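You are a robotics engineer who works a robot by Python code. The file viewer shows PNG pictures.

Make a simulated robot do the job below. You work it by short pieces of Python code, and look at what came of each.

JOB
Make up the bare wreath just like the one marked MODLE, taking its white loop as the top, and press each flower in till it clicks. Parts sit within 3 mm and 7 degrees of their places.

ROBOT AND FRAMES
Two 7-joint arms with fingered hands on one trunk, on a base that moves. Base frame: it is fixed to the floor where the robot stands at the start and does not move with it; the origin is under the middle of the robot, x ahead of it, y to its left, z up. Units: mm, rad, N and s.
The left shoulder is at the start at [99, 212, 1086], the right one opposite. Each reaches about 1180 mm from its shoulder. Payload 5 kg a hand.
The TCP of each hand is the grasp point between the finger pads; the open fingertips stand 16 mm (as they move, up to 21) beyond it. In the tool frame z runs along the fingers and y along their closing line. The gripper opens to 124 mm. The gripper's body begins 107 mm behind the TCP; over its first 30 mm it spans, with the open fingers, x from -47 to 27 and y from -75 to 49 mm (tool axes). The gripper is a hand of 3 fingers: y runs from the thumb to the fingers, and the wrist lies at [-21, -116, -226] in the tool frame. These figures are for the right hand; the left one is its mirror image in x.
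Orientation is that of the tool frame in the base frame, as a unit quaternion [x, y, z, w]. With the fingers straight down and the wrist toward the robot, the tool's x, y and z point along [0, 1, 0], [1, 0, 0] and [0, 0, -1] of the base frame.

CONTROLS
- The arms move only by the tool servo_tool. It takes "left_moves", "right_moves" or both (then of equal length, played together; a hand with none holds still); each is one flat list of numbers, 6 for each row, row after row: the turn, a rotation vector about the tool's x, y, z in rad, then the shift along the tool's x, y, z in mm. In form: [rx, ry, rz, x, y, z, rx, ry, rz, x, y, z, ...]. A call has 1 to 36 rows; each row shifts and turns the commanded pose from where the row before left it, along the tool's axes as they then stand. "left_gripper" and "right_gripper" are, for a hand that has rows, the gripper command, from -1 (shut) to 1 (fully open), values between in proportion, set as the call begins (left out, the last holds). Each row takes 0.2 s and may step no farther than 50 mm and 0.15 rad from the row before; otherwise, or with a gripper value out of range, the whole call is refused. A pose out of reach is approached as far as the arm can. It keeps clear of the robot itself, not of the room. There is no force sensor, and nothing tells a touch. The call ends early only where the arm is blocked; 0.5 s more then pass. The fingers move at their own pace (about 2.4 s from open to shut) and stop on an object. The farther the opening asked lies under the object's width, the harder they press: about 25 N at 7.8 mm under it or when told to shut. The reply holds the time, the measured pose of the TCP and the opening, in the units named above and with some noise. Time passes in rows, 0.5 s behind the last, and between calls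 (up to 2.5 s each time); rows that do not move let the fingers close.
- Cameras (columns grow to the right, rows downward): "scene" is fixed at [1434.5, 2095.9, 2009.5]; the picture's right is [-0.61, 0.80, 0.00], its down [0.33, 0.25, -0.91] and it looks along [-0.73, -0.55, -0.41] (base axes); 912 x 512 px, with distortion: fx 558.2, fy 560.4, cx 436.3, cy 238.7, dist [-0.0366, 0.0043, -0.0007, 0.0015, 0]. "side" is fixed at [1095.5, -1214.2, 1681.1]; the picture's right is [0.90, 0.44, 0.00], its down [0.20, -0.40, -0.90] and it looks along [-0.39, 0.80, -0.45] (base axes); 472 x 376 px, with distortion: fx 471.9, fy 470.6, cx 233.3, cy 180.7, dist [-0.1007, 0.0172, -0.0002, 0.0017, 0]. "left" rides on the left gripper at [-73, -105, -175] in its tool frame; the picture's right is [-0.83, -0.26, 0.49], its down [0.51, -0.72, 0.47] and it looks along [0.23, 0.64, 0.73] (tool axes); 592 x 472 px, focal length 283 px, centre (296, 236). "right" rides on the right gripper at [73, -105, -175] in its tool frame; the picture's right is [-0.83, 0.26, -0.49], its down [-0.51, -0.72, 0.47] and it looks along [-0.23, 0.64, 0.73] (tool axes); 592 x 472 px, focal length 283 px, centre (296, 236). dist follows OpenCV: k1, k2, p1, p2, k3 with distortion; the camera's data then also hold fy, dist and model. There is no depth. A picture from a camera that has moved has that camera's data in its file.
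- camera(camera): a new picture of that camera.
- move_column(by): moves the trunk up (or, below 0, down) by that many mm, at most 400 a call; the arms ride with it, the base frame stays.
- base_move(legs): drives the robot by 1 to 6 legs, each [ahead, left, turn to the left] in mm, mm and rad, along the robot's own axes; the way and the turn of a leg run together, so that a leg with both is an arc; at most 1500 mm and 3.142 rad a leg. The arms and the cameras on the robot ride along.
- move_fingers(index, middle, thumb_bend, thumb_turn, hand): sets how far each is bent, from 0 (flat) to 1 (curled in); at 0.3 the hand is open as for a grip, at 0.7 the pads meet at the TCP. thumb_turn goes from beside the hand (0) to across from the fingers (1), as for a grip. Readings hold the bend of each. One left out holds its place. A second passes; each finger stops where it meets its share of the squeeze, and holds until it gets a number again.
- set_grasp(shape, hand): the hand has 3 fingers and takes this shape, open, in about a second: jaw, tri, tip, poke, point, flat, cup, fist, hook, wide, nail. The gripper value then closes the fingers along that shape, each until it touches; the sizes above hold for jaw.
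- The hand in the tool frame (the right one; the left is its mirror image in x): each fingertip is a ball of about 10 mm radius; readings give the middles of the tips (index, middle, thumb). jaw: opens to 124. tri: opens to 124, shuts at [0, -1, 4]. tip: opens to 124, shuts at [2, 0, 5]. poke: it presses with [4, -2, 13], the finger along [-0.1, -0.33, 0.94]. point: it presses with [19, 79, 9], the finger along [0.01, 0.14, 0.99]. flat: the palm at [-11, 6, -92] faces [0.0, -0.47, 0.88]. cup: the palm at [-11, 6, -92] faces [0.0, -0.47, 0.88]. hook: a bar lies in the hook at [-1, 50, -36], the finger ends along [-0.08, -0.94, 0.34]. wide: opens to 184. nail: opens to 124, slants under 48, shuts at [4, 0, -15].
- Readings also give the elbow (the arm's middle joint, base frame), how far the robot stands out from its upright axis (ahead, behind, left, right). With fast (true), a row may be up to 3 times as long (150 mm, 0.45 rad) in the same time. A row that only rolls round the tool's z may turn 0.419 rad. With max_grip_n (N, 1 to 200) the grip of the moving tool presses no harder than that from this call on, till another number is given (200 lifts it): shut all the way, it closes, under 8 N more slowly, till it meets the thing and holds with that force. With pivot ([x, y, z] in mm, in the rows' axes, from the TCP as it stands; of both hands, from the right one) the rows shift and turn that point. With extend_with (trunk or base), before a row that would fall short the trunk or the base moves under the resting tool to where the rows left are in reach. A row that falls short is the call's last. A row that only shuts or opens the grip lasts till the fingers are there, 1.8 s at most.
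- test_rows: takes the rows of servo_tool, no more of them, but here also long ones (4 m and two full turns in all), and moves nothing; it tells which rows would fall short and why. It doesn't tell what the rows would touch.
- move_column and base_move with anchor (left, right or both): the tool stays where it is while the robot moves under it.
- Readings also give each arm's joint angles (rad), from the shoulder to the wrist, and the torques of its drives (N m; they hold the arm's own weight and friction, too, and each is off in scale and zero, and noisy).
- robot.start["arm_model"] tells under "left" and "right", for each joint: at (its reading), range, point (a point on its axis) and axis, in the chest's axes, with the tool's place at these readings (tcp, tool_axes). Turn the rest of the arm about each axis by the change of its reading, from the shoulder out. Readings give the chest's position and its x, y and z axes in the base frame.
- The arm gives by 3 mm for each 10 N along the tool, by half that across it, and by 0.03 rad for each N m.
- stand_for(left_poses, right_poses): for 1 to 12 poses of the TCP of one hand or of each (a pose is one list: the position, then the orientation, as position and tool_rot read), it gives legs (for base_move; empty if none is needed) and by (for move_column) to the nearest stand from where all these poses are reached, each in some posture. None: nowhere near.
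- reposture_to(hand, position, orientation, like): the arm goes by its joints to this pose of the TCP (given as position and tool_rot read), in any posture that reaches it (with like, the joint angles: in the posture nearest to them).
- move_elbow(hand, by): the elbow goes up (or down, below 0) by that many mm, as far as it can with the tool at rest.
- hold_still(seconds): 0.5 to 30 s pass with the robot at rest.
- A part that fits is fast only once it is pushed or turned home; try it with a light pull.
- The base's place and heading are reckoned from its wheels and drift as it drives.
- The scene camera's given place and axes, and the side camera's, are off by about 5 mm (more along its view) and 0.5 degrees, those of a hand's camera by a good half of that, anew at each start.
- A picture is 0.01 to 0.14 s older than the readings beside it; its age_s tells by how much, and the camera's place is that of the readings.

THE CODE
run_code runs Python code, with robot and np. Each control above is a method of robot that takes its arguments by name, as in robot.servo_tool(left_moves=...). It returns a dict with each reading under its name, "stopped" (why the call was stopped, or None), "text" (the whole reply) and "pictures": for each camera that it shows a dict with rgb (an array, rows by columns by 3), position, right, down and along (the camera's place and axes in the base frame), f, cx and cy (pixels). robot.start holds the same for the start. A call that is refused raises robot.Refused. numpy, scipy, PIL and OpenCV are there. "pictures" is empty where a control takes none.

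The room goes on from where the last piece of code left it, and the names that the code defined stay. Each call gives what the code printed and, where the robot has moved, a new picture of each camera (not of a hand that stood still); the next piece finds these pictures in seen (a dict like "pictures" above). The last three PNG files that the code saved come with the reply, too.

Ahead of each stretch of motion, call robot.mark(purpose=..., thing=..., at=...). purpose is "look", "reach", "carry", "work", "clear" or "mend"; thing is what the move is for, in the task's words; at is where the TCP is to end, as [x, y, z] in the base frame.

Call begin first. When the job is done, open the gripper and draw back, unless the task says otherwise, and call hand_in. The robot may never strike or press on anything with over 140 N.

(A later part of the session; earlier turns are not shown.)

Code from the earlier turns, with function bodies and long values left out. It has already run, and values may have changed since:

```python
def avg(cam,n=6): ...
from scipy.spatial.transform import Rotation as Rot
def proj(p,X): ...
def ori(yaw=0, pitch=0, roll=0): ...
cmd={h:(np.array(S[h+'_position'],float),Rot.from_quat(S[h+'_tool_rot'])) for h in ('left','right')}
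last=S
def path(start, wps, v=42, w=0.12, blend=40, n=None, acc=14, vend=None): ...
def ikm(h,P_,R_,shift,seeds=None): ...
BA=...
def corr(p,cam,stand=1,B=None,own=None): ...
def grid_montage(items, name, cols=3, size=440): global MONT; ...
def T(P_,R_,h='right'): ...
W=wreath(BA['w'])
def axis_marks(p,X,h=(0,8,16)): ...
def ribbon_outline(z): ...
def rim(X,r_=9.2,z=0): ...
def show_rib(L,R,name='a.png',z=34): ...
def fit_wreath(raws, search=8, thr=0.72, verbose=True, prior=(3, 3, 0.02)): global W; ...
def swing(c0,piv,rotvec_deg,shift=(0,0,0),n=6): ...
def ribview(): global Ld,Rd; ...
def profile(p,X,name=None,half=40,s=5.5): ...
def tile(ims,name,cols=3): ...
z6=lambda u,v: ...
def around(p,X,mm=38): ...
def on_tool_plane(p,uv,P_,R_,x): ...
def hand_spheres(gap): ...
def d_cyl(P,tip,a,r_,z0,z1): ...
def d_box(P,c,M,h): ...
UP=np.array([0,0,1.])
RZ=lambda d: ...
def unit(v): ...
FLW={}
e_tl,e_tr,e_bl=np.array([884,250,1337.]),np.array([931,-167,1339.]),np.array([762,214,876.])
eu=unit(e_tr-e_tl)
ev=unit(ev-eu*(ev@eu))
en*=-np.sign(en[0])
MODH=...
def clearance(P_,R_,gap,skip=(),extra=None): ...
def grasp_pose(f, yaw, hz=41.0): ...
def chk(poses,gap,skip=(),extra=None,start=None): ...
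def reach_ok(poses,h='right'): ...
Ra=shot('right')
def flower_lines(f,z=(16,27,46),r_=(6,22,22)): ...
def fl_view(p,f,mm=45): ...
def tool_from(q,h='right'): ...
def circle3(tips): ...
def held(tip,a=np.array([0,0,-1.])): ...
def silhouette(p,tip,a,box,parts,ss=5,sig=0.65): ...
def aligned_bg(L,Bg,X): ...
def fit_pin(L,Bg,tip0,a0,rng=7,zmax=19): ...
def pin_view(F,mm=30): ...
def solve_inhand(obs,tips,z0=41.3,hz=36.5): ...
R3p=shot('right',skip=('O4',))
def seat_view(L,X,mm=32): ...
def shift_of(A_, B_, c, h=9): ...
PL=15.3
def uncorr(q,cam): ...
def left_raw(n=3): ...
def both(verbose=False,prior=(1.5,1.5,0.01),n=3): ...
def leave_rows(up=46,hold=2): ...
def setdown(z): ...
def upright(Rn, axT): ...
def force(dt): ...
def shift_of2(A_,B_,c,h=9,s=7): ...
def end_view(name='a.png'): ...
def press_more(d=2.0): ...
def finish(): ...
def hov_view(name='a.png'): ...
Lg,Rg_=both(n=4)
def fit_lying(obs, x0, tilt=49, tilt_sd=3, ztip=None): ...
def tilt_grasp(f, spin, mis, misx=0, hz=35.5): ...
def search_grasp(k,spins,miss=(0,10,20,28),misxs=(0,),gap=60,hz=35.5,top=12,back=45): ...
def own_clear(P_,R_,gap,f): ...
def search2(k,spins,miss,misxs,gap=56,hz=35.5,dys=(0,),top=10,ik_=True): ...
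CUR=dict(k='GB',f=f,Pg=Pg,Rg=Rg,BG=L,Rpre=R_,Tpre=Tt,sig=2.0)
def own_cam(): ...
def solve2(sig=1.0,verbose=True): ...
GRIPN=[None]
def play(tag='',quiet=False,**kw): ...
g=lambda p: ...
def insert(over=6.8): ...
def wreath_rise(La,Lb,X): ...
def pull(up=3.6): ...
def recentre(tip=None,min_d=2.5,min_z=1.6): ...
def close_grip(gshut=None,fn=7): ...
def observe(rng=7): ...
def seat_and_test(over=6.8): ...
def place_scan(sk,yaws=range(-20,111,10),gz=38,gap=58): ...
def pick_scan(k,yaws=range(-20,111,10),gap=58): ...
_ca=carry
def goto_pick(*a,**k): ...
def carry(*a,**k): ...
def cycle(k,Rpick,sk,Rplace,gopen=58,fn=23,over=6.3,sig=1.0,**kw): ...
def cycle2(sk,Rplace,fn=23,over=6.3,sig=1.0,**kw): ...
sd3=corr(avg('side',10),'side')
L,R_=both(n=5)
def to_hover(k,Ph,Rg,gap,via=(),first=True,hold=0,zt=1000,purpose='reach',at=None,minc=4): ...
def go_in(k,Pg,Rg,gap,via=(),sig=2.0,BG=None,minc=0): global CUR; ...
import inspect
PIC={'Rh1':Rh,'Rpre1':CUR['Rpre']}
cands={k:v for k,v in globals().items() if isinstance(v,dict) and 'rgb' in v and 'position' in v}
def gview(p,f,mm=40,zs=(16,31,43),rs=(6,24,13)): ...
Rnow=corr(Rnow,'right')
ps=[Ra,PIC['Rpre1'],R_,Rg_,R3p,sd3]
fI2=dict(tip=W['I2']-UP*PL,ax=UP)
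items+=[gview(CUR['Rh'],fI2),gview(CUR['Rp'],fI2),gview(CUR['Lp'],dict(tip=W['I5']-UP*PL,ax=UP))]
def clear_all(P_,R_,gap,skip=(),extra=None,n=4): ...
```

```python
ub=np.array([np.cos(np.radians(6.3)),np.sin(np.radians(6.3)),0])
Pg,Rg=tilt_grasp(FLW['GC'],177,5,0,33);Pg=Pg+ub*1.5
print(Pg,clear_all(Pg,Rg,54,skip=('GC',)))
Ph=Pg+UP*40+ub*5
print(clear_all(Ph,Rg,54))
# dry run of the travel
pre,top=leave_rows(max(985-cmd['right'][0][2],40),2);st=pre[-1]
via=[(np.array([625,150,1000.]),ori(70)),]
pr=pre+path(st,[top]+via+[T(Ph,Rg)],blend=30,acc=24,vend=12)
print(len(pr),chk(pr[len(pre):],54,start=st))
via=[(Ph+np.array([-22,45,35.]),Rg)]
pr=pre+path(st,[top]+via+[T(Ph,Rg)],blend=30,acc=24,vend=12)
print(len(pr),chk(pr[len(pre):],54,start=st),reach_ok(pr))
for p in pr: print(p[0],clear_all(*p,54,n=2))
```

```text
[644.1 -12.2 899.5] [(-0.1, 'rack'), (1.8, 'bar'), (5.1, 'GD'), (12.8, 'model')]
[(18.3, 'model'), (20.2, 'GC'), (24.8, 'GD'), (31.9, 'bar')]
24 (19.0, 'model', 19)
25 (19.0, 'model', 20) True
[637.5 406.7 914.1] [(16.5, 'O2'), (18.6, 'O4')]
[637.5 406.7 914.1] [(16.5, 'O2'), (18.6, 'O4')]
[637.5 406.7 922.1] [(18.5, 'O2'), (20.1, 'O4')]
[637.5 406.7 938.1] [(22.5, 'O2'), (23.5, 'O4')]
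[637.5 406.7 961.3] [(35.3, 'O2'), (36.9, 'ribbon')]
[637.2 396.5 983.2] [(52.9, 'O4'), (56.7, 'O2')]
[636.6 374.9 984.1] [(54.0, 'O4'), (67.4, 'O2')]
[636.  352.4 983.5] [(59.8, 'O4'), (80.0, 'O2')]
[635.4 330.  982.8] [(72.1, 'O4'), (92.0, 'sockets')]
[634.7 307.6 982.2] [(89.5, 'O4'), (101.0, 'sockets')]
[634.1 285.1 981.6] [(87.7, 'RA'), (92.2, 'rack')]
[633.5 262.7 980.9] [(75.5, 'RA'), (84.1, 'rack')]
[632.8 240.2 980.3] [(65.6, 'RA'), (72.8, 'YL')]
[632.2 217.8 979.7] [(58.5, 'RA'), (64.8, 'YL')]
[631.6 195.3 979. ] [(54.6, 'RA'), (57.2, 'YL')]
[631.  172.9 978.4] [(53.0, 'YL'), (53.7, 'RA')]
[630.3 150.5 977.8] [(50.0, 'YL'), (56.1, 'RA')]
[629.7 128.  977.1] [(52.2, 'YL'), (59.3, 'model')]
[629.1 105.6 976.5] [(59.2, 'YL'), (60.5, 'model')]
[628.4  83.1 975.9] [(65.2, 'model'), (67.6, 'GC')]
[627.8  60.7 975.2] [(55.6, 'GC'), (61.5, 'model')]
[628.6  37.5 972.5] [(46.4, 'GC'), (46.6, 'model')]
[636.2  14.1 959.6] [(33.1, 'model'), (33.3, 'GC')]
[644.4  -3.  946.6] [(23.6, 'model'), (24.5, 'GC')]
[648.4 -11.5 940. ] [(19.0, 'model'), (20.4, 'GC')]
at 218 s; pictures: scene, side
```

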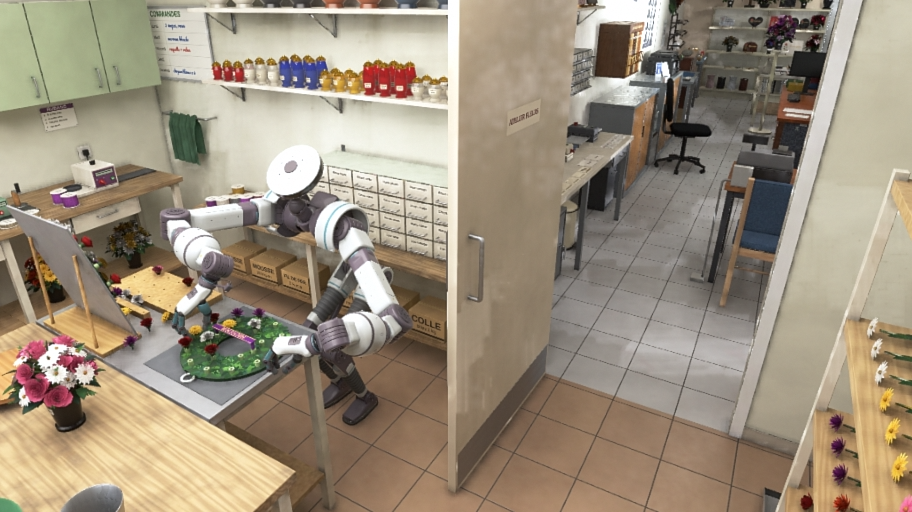

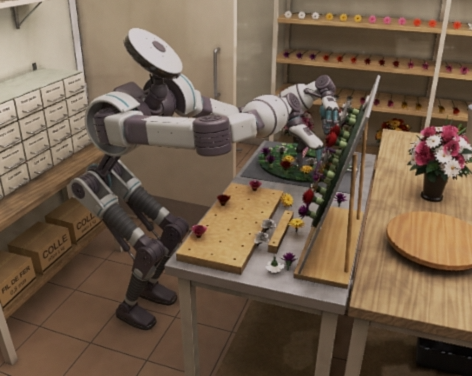

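```python
finish()
res=to_hover('GC',Ph,Rg,56,via=via,hold=2,zt=985,at=Pg)
if res:
    Lh,Rh=res
    print(tool_from(Rh)[0]-Ph)
    grid_montage([gview(Rh,FLW['GC']),gview(Rh,FLW['GD']),fl_view(Rh,FLW['YA'])],'a.png',cols=3,size=420)
```

```text
GC rows 25 leave (15.9, 'O2', 0) clear (11.7, 'O3', 0) True flower px [[265.0, 323.0], [285.0, 315.0]]
right at [648.7 -12.  939.7] err [-1.7 -0.  -0.4] rot err(base,deg) [0.26, -0.09, -0.1] gap 55.0 t 225.3 stopped None
[325.5, -240.1, 1059.1] [2.096, 0.806, -1.229, 1.196, 2.107, -1.787, -1.009]
 wreath [577.  549.7] 6.89 moved [ 0.5 -0.2]
[-1.1 -0.5 -0.9]
at 225 s; pictures: scene, right, side, a.png
```

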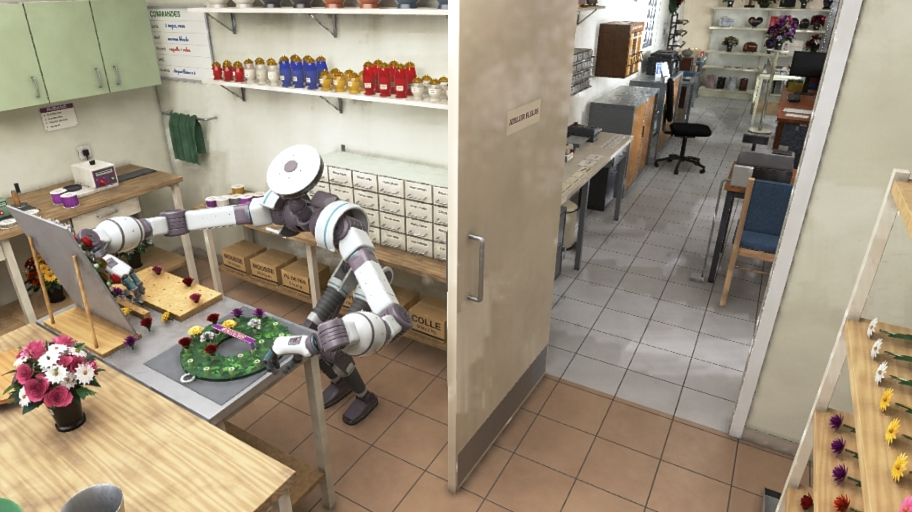

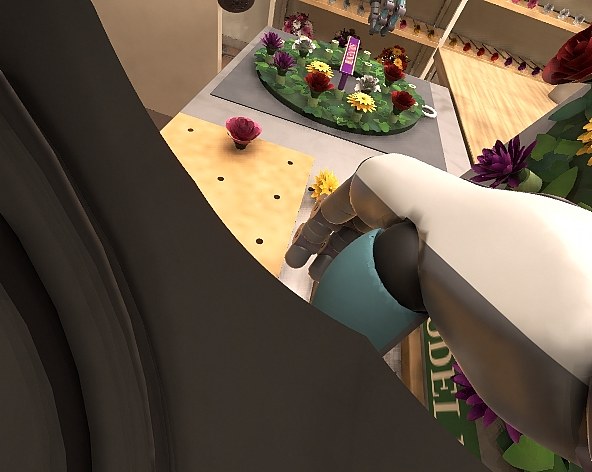

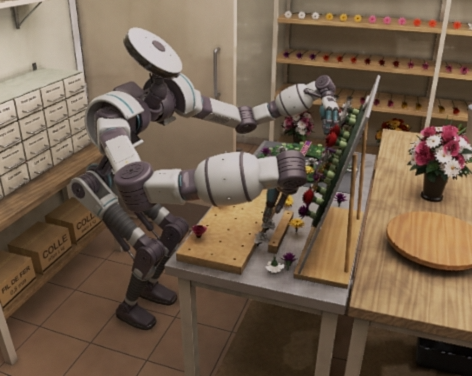

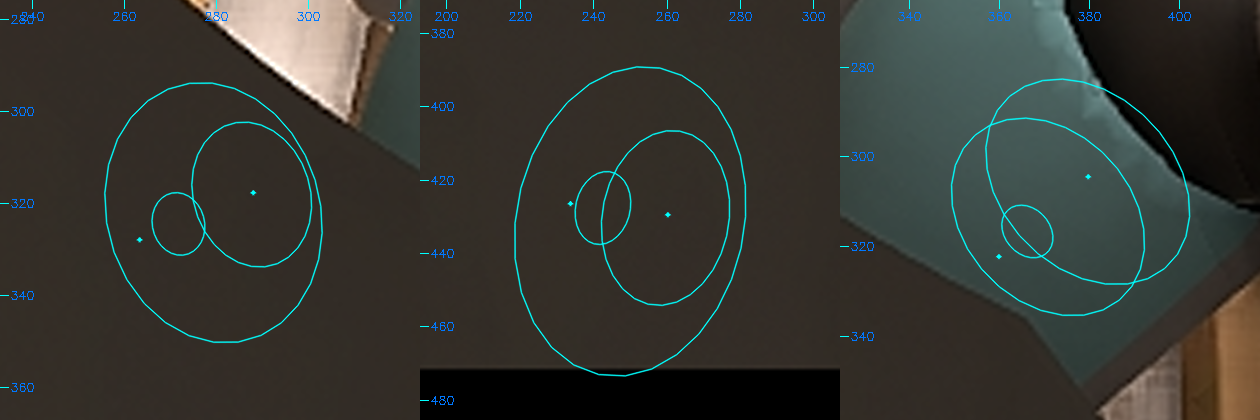

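```python
FLW['GC']['tip']=np.array([634.1,-14.0,863.0])
Pg,Rg=tilt_grasp(FLW['GC'],177,5,0,33);Pg=Pg+ub*1.5
ok=go_in('GC',Pg,Rg,56,sig=2.0,minc=-1)
if ok:
    s=corr(avg('side',6),'side',stand=0) if 'side' in BA else avg('side',6)
    Tt=CUR['Tpre'];tips=Tt[0]+Tt[1].apply(last['right_fingertips'])
    print(tips, clear_all(*Tt,56,skip=('GC',)))
    grid_montage([around(s,Pg,90)+(proj(s,tips),),around(CUR['Lpre'],Pg,90)+(proj(CUR['Lpre'],tips),)],'a.png',cols=2,size=500)
```

```text
4 (0.1, 'bar', 3) [13.8, 5.9, 5.9, 5.7]
 wreath [576.9 549.8] 6.87 moved [-0.2  0.2]
off [ 0.3 -0.   1.7] finger heights [33.2 36.  35.3] [[8.8, 38.3, 5.3], [-15.4, 37.7, 4.7], [0.1, -39.0, 3.9]]
[[632.2  24.4 897.9]
 [655.5  25.1 891.4]
 [645.6 -52.3 898.2]] [(1.5, 'rack'), (1.8, 'bar'), (4.0, 'GD'), (13.6, 'model')]
at 226 s; pictures: scene, right, side, a.png
```

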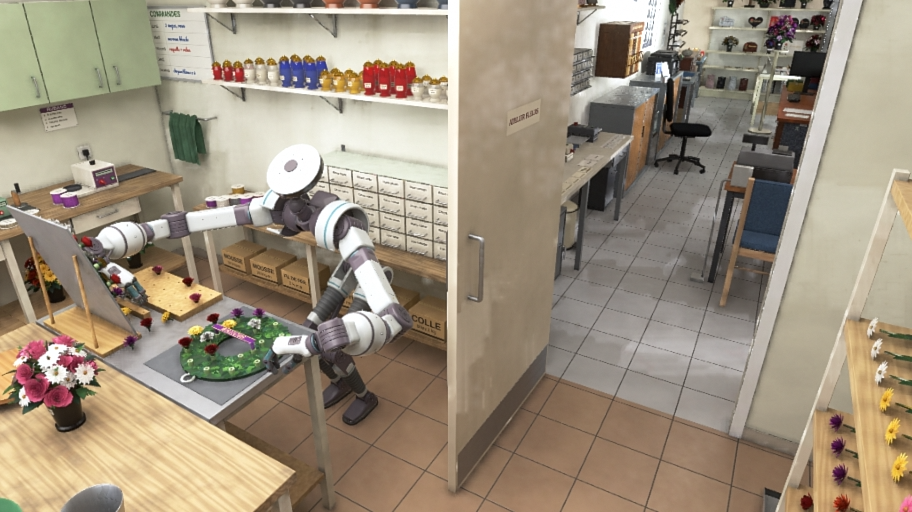

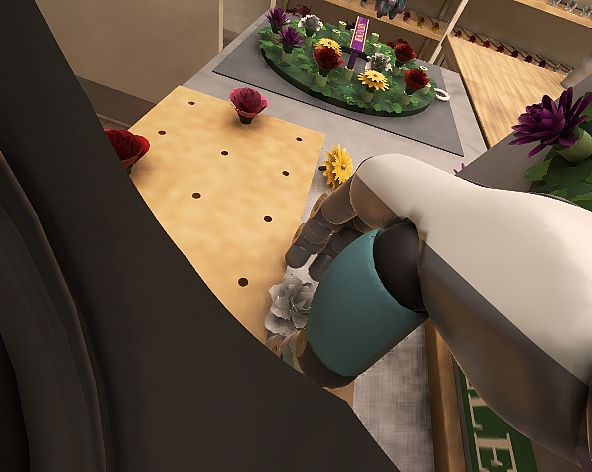

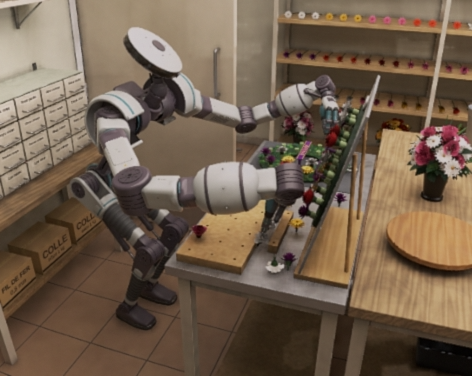

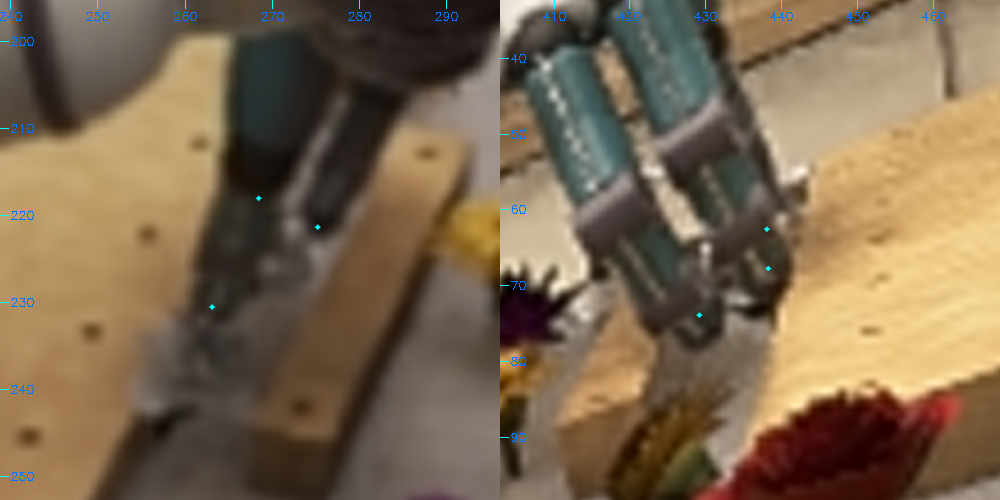

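```python
Rp_=CUR['Rpre']
a=gview(Rp_,FLW['GC'],50)+(proj(Rp_,tips),)
rk=[np.array([532.4,-17.6,888.4])+RZ(6.37)@np.array([99,y,0]) for y in np.linspace(-40,80,12)] if isinstance(RZ(6.37),np.ndarray) else None
grid_montage([a+(proj(Rp_,rk),),around(Rp_,FLW['GC']['tip']+FLW['GC']['ax']*28,50)],'a.png',cols=2,size=600)
print(last['right_joint torques'])
```

```text
[45.42, -0.5, 14.91, 3.94, 1.12, -0.57, 0.56]
at 226 s; pictures: a.png
```

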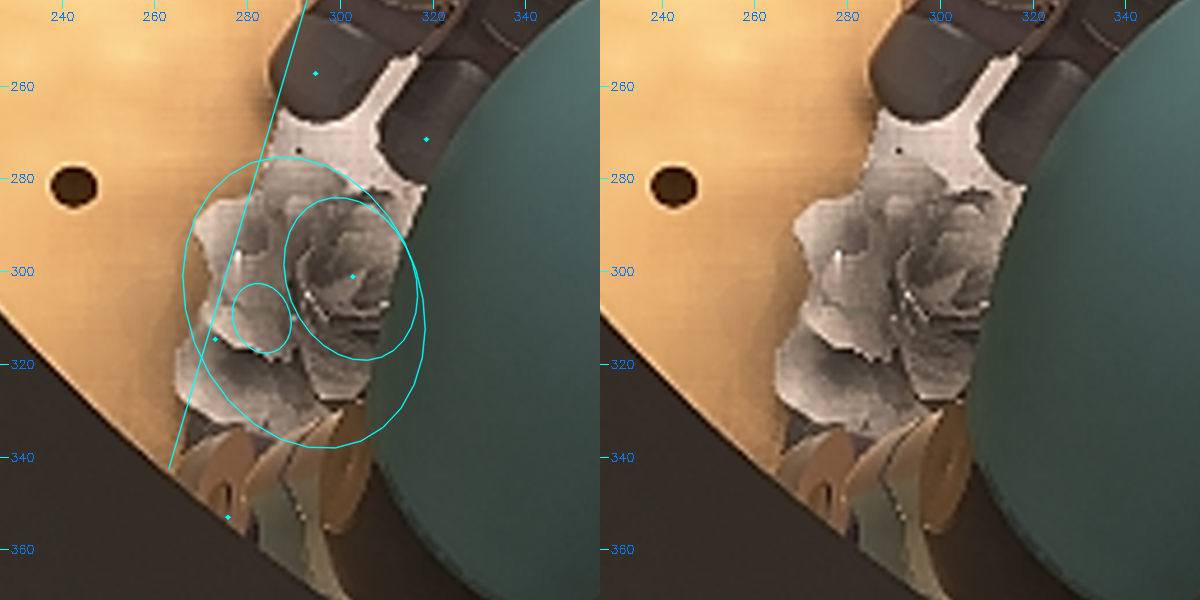

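```python
c0=cmd['right'];d=-UP*2.4+ub*0.6
play('sink',quiet=True,right=[(c0[0]+d*t,c0[1]) for t in(.7,1)])
print(last['right_joint torques'])
ok=close_grip(fn=10);print(ok)
f=dict(tip=CUR['Tg'][0]+CUR['Tg'][1].apply(CUR['tipT']),ax=CUR['Tg'][1].apply(CUR['axT']))
grid_montage([gview(CUR['Rpre'],FLW['GC'],50),gview(CUR['Rgrip'],f,50)],'a.png',cols=2,size=500)
```

```text
[42.11, -1.93, 13.05, 2.06, 0.48, -0.37, 0.36]
 wreath [577.  549.3] 6.87 moved [ 0.2 -0.6]
 gap 42.5 circle [-2.9  1.9] 33.6 tip in tool [-0.6 -0.8 39.1] tips [[9.0, 33.3, 5.1], [-16.0, 32.8, 4.7], [0.9, -31.5, 3.8]] t 228.6
 in hand: tip [-0.4 -0.3 39.1] sd [1.8 1.7 2. ] axis*57 [ -4.    3.6 -57. ] cost 0.5
 finger heights on flower [33.3 35.9 34.8]
True
at 229 s; pictures: scene, right, side, a.png
```

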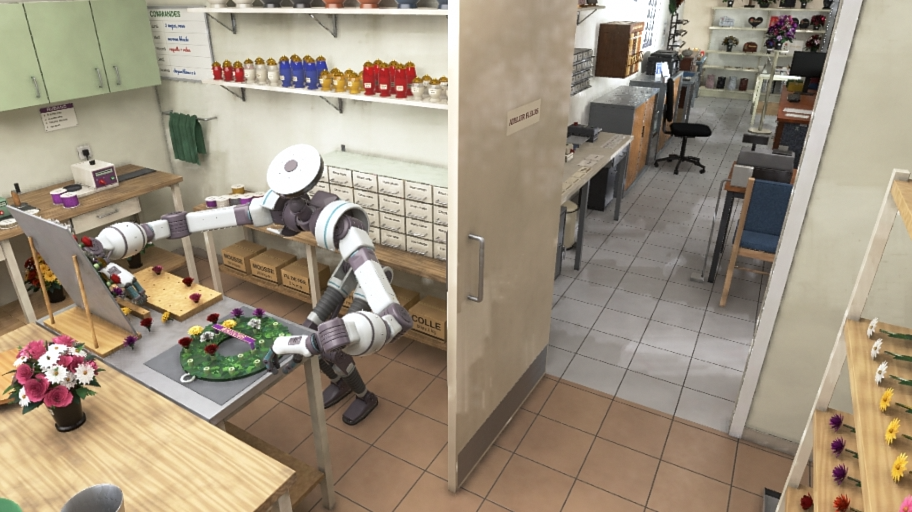

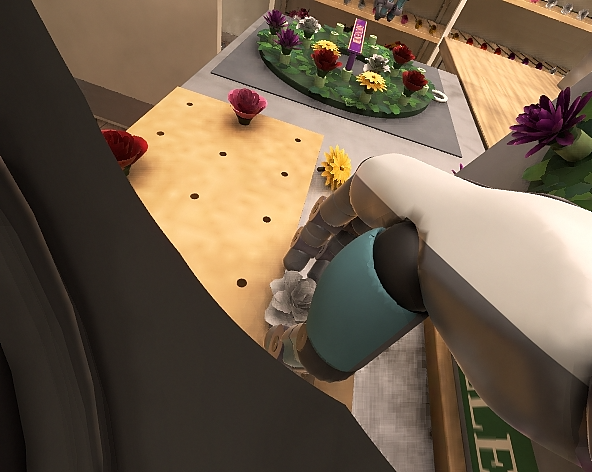

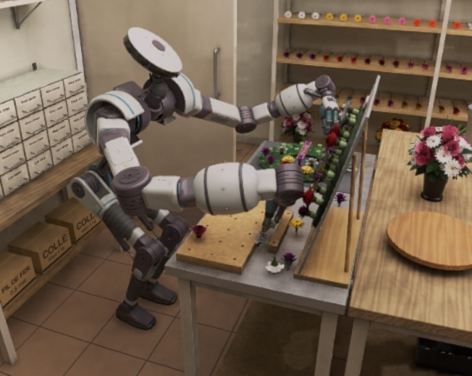

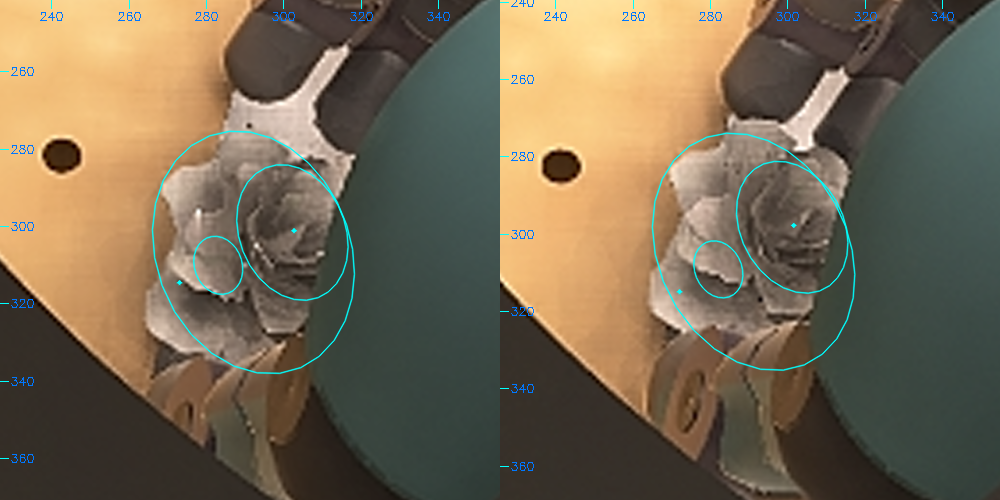

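```python
c0=cmd['right']
robot.mark(purpose='carry',thing='grey flower',at=(W['I8']+UP*45).tolist())
r=play('lift',right=[(c0[0]+UP*z,c0[1]) for z in (4,11,22,34)],max_grip_n=16)
Ra1=avg('right',2)
print(r['right_fingertips'],circle3(r['right_fingertips']),shift_of2(CUR['Rgrip'],Ra1,(296,300),9))
grid_montage([(CUR['Rgrip'],(295,300),55),(Ra1,(295,300),55)],'a.png',cols=2,size=500)
```

```text
right at [645.  -13.7 931.9] err [-1.7 -0.5 -0.2] rot err(base,deg) [0.04, -0.34, -0.07] gap 42.0 t 229.8 stopped None
[[8.8, 32.0, 5.1], [-16.0, 32.8, 4.7], [0.1, -31.8, 3.9]] (array([-4.6,  1.3]), np.float64(33.46635640837821)) [0.5 1. ]
at 230 s; pictures: scene, right, side, a.png
```

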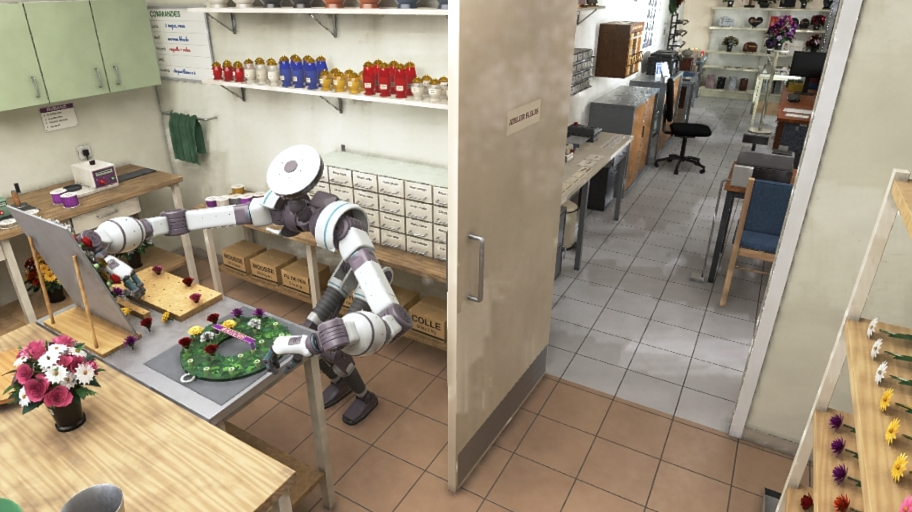

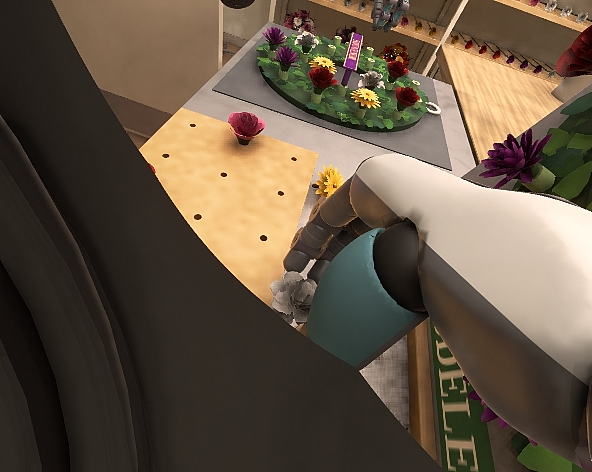

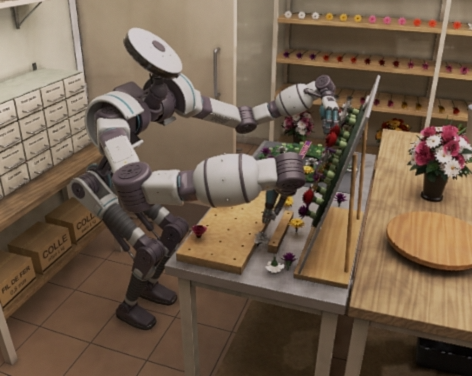

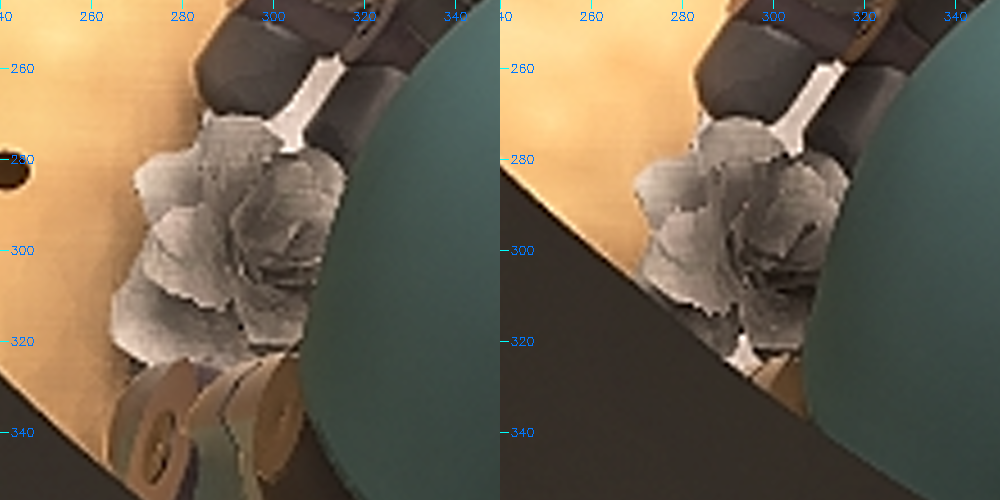

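```python
Rb1=avg('right',2);print(shift_of2(Ra1,Rb1,(296,298),9))
CUR['Rgrip']=Rb1
c0=cmd['right']
via=[(c0[0]+np.array([-8,8,38.]),c0[1]),(np.array([622,130,992.]),ori(96))]
ok=carry('I8',ori(98),via=via,lift=(),go=False)
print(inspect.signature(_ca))
ok=carry('I8',ori(98),via=via,lift=())
print(ok)
if 'Th' in CUR: hov_view()
```

```text
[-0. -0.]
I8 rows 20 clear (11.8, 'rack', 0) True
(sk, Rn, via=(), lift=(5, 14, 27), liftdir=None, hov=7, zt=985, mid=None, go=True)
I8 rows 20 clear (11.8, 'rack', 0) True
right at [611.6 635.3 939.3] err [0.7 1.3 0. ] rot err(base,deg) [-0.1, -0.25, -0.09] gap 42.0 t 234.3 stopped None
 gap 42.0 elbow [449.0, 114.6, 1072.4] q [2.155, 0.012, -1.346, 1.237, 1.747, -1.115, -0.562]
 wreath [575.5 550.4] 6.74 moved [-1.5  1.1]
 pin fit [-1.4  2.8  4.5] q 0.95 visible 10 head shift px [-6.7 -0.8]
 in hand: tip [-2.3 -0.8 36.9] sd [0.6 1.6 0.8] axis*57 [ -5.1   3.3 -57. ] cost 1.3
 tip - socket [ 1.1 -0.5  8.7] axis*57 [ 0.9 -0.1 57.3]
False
at 234 s; pictures: scene, right, side, a.png
```

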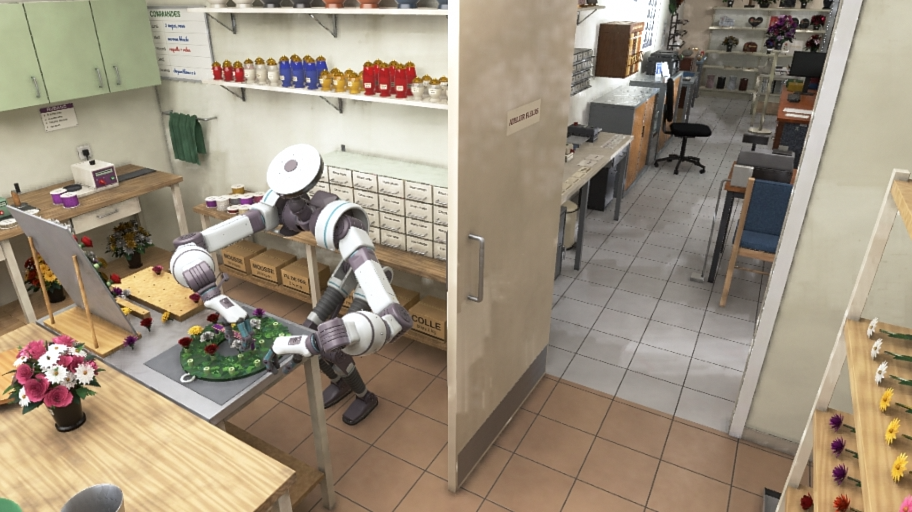

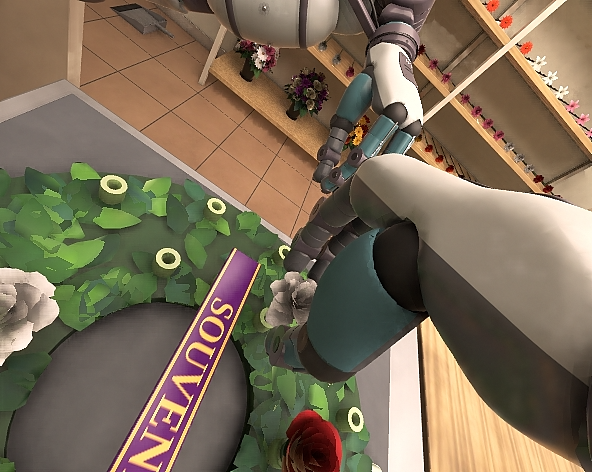

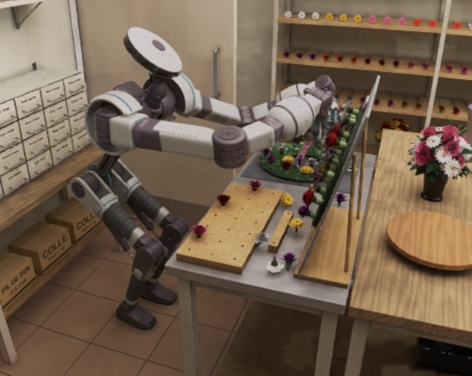

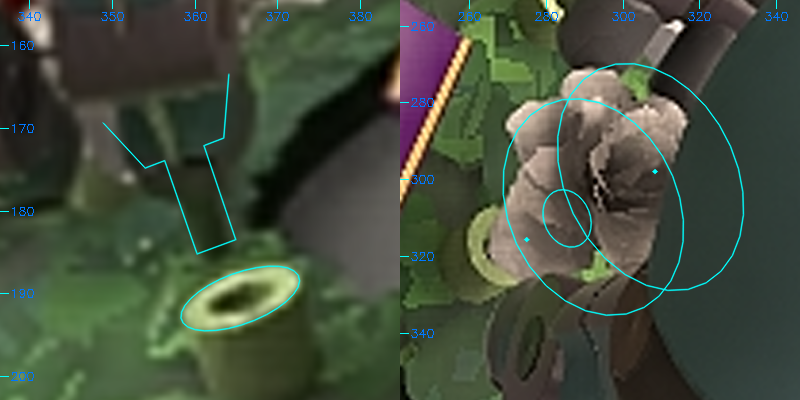

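```python
La_=left_raw(10);Lx=dict(CUR['Lh']);Lx['rgb']=La_['rgb']
def enh(p,g=0.55,gain=1.3):
    q=dict(p);q['rgb']=np.clip(255*gain*(p['rgb']/255.)**g-40,0,255).astype(np.uint8);return q
Tt=CUR['Th'];tw=Tt[0]+Tt[1].apply(CUR['tipT'])
c=proj(Lx,tw)
grid_montage([(enh(Lx),tuple(c),20),(enh(CUR['BG']),tuple(c),20),(enh(Lx),tuple(c),20,c),(Rb1,(295,300),45),(CUR['Rh'],(295,300),45)],'a.png',cols=3,size=440)
```

```text
at 234 s; pictures: a.png
```

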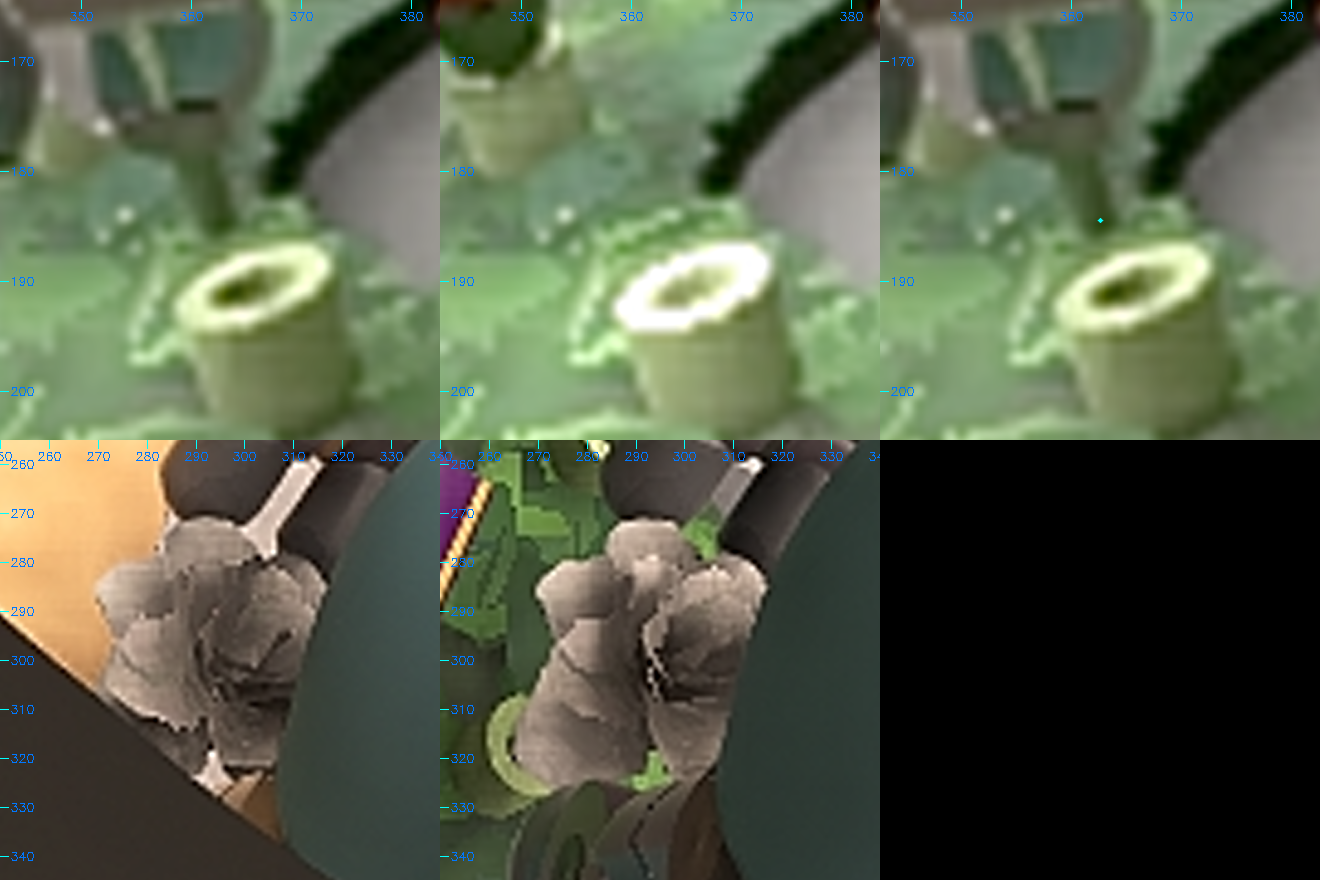

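```python
def enter(depth=4.5):
    sk=CUR['sk'];X=W[sk];Tt=CUR['Th'];c0=cmd['right'];tw=Tt[0]+Tt[1].apply(CUR['tipT']);e=tw-X
    Q=upright(Tt[1],CUR['axT'])*Tt[1].inv()
    if Q.magnitude()<np.radians(2.5): Q=Rot.identity()
    base=c0[0]+(tw+Q.apply(Tt[0]-tw)-Tt[0]);d=np.r_[-e[:2],0];Rn=Q*c0[1];h=e[2]
    zs=[h*.15,h*.55,h+1,h+depth]
    pr=[(base+d*(0.9 if i==0 else 1)-UP*z,Rn) for i,z in enumerate(zs)]
    CUR['zseat']=base[2]-h-PL;t0=np.array(last['right_joint torques']);CUR['t0']=t0;CUR['ez0']=Tt[0][2]-c0[0][2]
    robot.mark(purpose='work',thing=CUR['f']['col']+' flower',at=(base+d-UP*(h+PL)).tolist())
    r=play('enter '+sk,quiet=True,right=pr)
    L,R_=both(n=5);Tt=tool_from(R_);e=Tt[0]+Tt[1].apply(CUR['tipT'])-W[sk];CUR.update(Le=L,Re=R_,Te=Tt)
    print(' entered: tip - socket',e,'give %.1f'%(Tt[0][2]-cmd['right'][0][2]-CUR['ez0']),'force',force(np.array(r['right_joint torques'])-t0),'slip',shift_of2(CUR['Rh'],R_,(293,302),9))
    F=dict(CUR['F']);F.update(L=enh(L),tip=e+W[sk],ax=Tt[1].apply(CUR['axT']))
    grid_montage([pin_view(F,22)+(proj(L,rim(W[sk])),),around(enh(L),W[sk]+UP*4,22),(R_,(290,302),45)],'a.png',cols=3,size=420)
def press_home(over=6.0):
    sk=CUR['sk'];c0=cmd['right'];z0=c0[0][2];zs=CUR['zseat']
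    zz=[z for z in (zs+6,zs+2) if z<z0-1.5]+[zs-over*.35,zs-over*.75,zs-over]
    r=play('press '+sk,quiet=True,right=[(np.r_[c0[0][:2],z],c0[1]) for z in zz])
    L,R_=both();Tt=tool_from(R_);e=Tt[0]+Tt[1].apply(CUR['tipT'])-W[sk];CUR.update(Lp=L,Rp=R_,Tp=Tt)
    give=Tt[0][2]-cmd['right'][0][2]-CUR['ez0'];slip=shift_of2(CUR['Rh'],R_,(293,302),9);CUR['give']=give
    print(' pressed: tip - socket',e,'give %.1f'%give,'force',force(np.array(r['right_joint torques'])-CUR['t0']),'gap',r['right_finger_gap'],'slip',slip)
    ok=-PL-2.8<e[2]<-PL+1.5 and np.linalg.norm(e[:2])<3 and give>3.2
    if ok:
        a,b=pull();ok=b>0.9
    end_view();print('fast' if ok else 'CHECK');return ok
GRIPN[0]=21
enter()
```

```text
wreath [576.1 550.1] 6.74 moved [ 0.5 -0.3]
 entered: tip - socket [ 0.7 -0.7 -3.9] give 0.6 force [-1.3 -1.1  2.9] slip [0.  0.2]
at 236 s; pictures: scene, right, side, a.png
```

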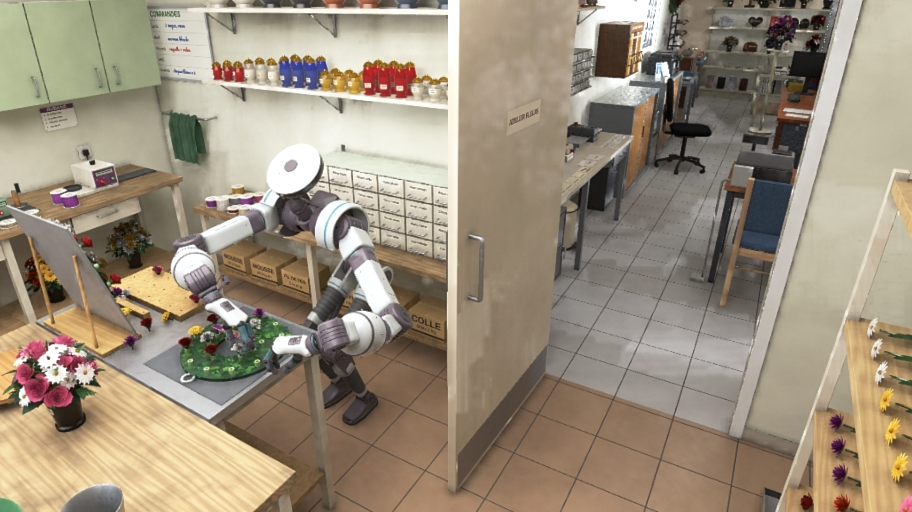

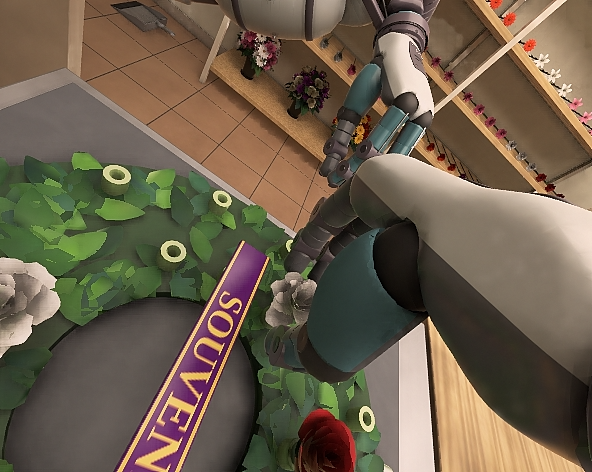

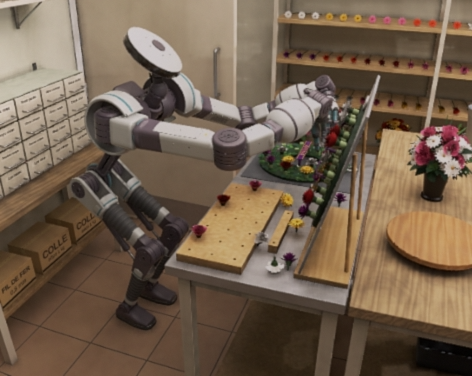

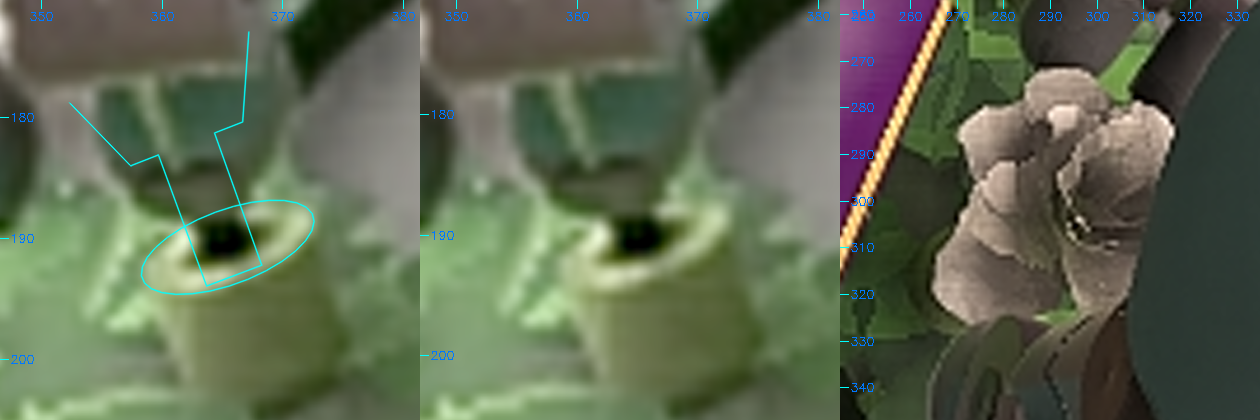

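```python
ok=press_home(6.2)
```

```text
wreath [576.2 550.5] 6.73 moved [0.2 0.4]
 pressed: tip - socket [  0.5  -0.8 -15.5] give 6.0 force [-1.1 -2.3 13. ] gap 41.1 slip [1.  0.6]
 pull: flower rose 2.1 mm, wreath beside it rose 0.9 mm own view of wreath moved px [-0.8  0.4] force [-0.9 -0.4 -4.3]
 wreath near it rose 1.1 (13 patches)
fast
at 238 s; pictures: scene, right, side, a.png
```

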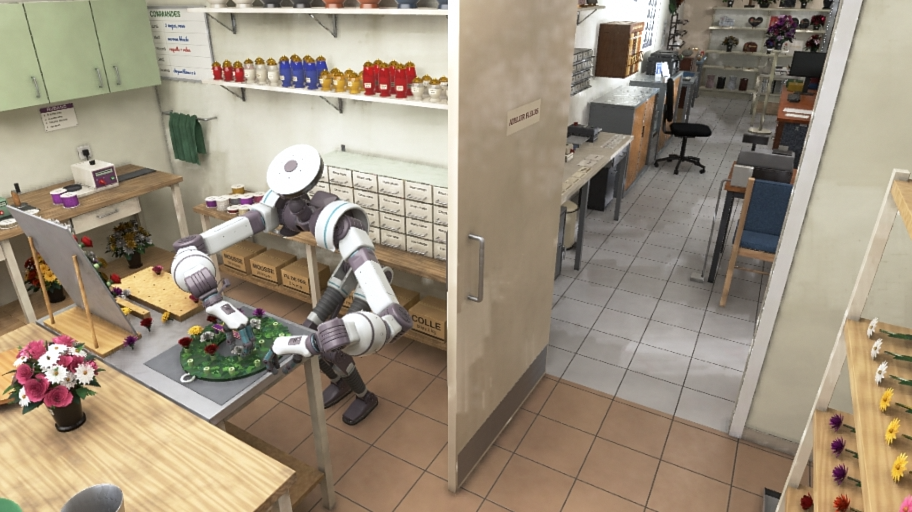

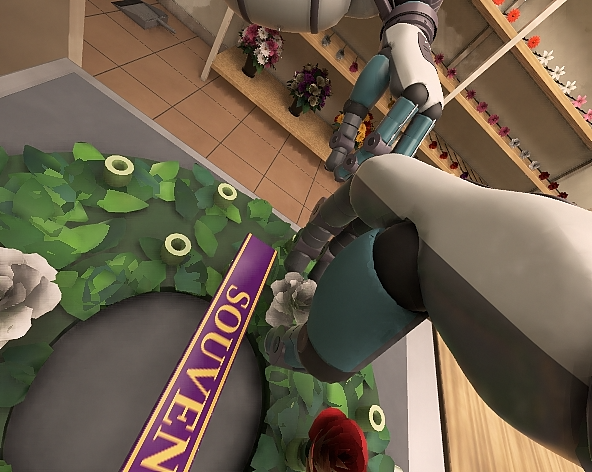

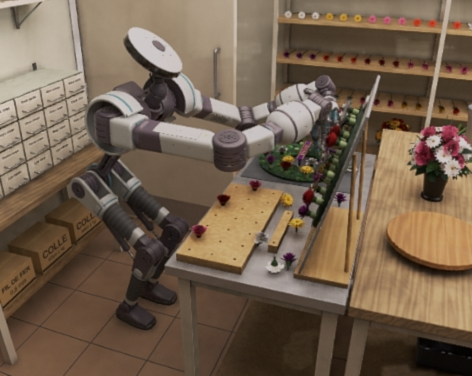

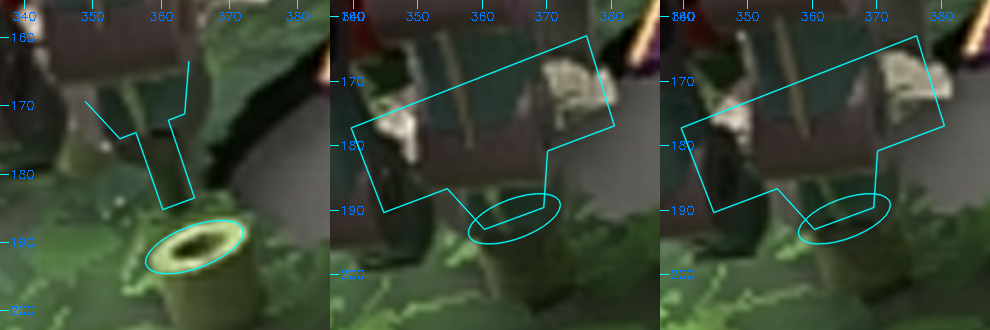

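```python
def grasp_pose(f,R_,hz):
    return f['tip']+f['ax']*hz-R_.apply([-5.0,0.5,4.5])
def heights(f,P_,R_):
    tips=P_+R_.apply([[8.8,31,5.1],[-16,32.5,4.6],[0,-32.3,3.9]]);return (tips-f['tip'])@f['ax']
def search3(k,yaws,tys,txs,hz,gap=54,top=12,lim=None,skip=(),base=None):
    f=FLW[k];out=[]
    A=upright(Rot.identity(),f['ax']).inv()   # turns UP onto the flower axis
    for y in yaws:
        for ty in tys:
            for tx in txs:
                R_=A*ori(y)*Rot.from_euler('y',ty,degrees=True)*Rot.from_euler('x',tx,degrees=True)
                P_=grasp_pose(f,R_,hz);h=heights(f,P_,R_);dz=hz-(h.max()+h.min())/2;P_=P_+f['ax']*dz;h=h+dz
                if lim and np.ptp(h)>lim: continue
                c=clearance(P_,R_,gap,skip=(k,)+tuple(skip));out.append((round(c[0],1),c[1],y,ty,tx,h.round(1).tolist(),P_,R_))
    out.sort(key=lambda o:-o[0])
    for o in out[:top]:
        q,e,pts,mg=ikm('right',o[-2],o[-1],(0,0,0),[last['right_joint angles']]);print(o[:-2],'tilt %.0f'%np.degrees(np.arccos(-o[-1].apply([0,0,1])[2])),'ik %.1f mg %.2f'%(e,mg))
    return out
print(MODH.round(0) if hasattr(MODH,'round') else MODH, en, e_bl,eu,ev)
for lim in (4,6,8):
    print('spread',lim);o=search3('YA',range(-60,131,10),range(-20,21,4),range(-6,7,3),28.5,lim=lim,top=6)
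```

```text
[array([ 846. ,  -22.5, 1280.5]), array([ 843.2,  -95.2, 1240.9]), array([ 829.2, -138.8, 1171.8]), array([ 807.7, -141.6, 1091.9]), array([ 784.4, -102.9, 1022.5]), array([765.6, -33. , 982.2]), array([756.3,  49.3, 981.8]), array([ 759.1,  122. , 1021.4]), array([ 773.1,  165.6, 1090.4]), array([ 794.6,  168.4, 1170.4]), array([ 817.9,  129.7, 1239.8]), array([ 836.7,   59.8, 1280.1]), array([ 825.8,   16.6, 1222.8]), array([ 822.7,  -66.7, 1177.4]), array([ 811.8,  -81. , 1131.6]), array([ 798. ,  -70. , 1085.7]), array([ 776.4,   10.2, 1039.5]), array([ 779.6,   93.5, 1084.9]), array([ 790.5,  107.8, 1130.7]), array([ 804.3,   96.8, 1176.6])] [-1.  -0.1  0.3] [762. 214. 876.] [ 0.1 -1.   0. ] [0.3 0.  1. ]
spread 4
(6.4, 'model', 90, -8, 0, [26.5, 30.5, 28.9]) tilt 8 ik 0.0 mg 0.72
(2.9, 'bar', 100, -8, 0, [26.5, 30.5, 28.9]) tilt 8 ik 0.0 mg 0.62
(2.9, 'bar', 100, -4, 0, [27.4, 29.6, 29.2]) tilt 4 ik 0.0 mg 0.57
(2.8, 'model', 100, -4, -3, [28.1, 30.4, 26.6]) tilt 5 ik 0.0 mg 0.56
(1.5, 'bar', -50, 8, -3, [30.2, 27.3, 26.8]) tilt 9 ik 0.0 mg 0.50
(1.2, 'model', 90, -4, 0, [27.4, 29.6, 29.2]) tilt 4 ik 0.0 mg 0.67
spread 6
(9.2, 'bar', 90, -12, 0, [25.7, 31.3, 28.7]) tilt 12 ik 0.0 mg 0.77
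(8.3, 'bar', 90, -12, -3, [25.8, 31.5, 25.5]) tilt 12 ik 0.0 mg 0.79
(7.8, 'model', 90, -8, 3, [25.7, 29.5, 31.3]) tilt 9 ik 0.0 mg 0.72
(6.4, 'model', 90, -8, 0, [26.5, 30.5, 28.9]) tilt 8 ik 0.0 mg 0.72
(5.7, 'model', 90, -8, -3, [26.9, 30.9, 26.1]) tilt 9 ik 0.0 mg 0.73
(3.1, 'bar', 80, -12, 0, [25.7, 31.3, 28.7]) tilt 12 ik 0.0 mg 0.86
spread 8
(9.5, 'bar', 90, -12, 3, [25.4, 30.9, 31.6]) tilt 12 ik 0.0 mg 0.77
(9.2, 'bar', 90, -12, 0, [25.7, 31.3, 28.7]) tilt 12 ik 0.0 mg 0.77
(9.1, 'bar', 90, -16, 3, [24.9, 32.1, 31.6]) tilt 16 ik 0.0 mg 0.81
(8.7, 'bar', 90, -16, 0, [24.8, 32.2, 28.4]) tilt 16 ik 0.0 mg 0.84
(8.3, 'bar', 90, -12, -3, [25.8, 31.5, 25.5]) tilt 12 ik 0.0 mg 0.79
(7.8, 'bar', 90, -16, -3, [24.8, 32.2, 25.2]) tilt 16 ik 0.0 mg 0.85
at 238 s; pictures: none, as the robot has not moved
```

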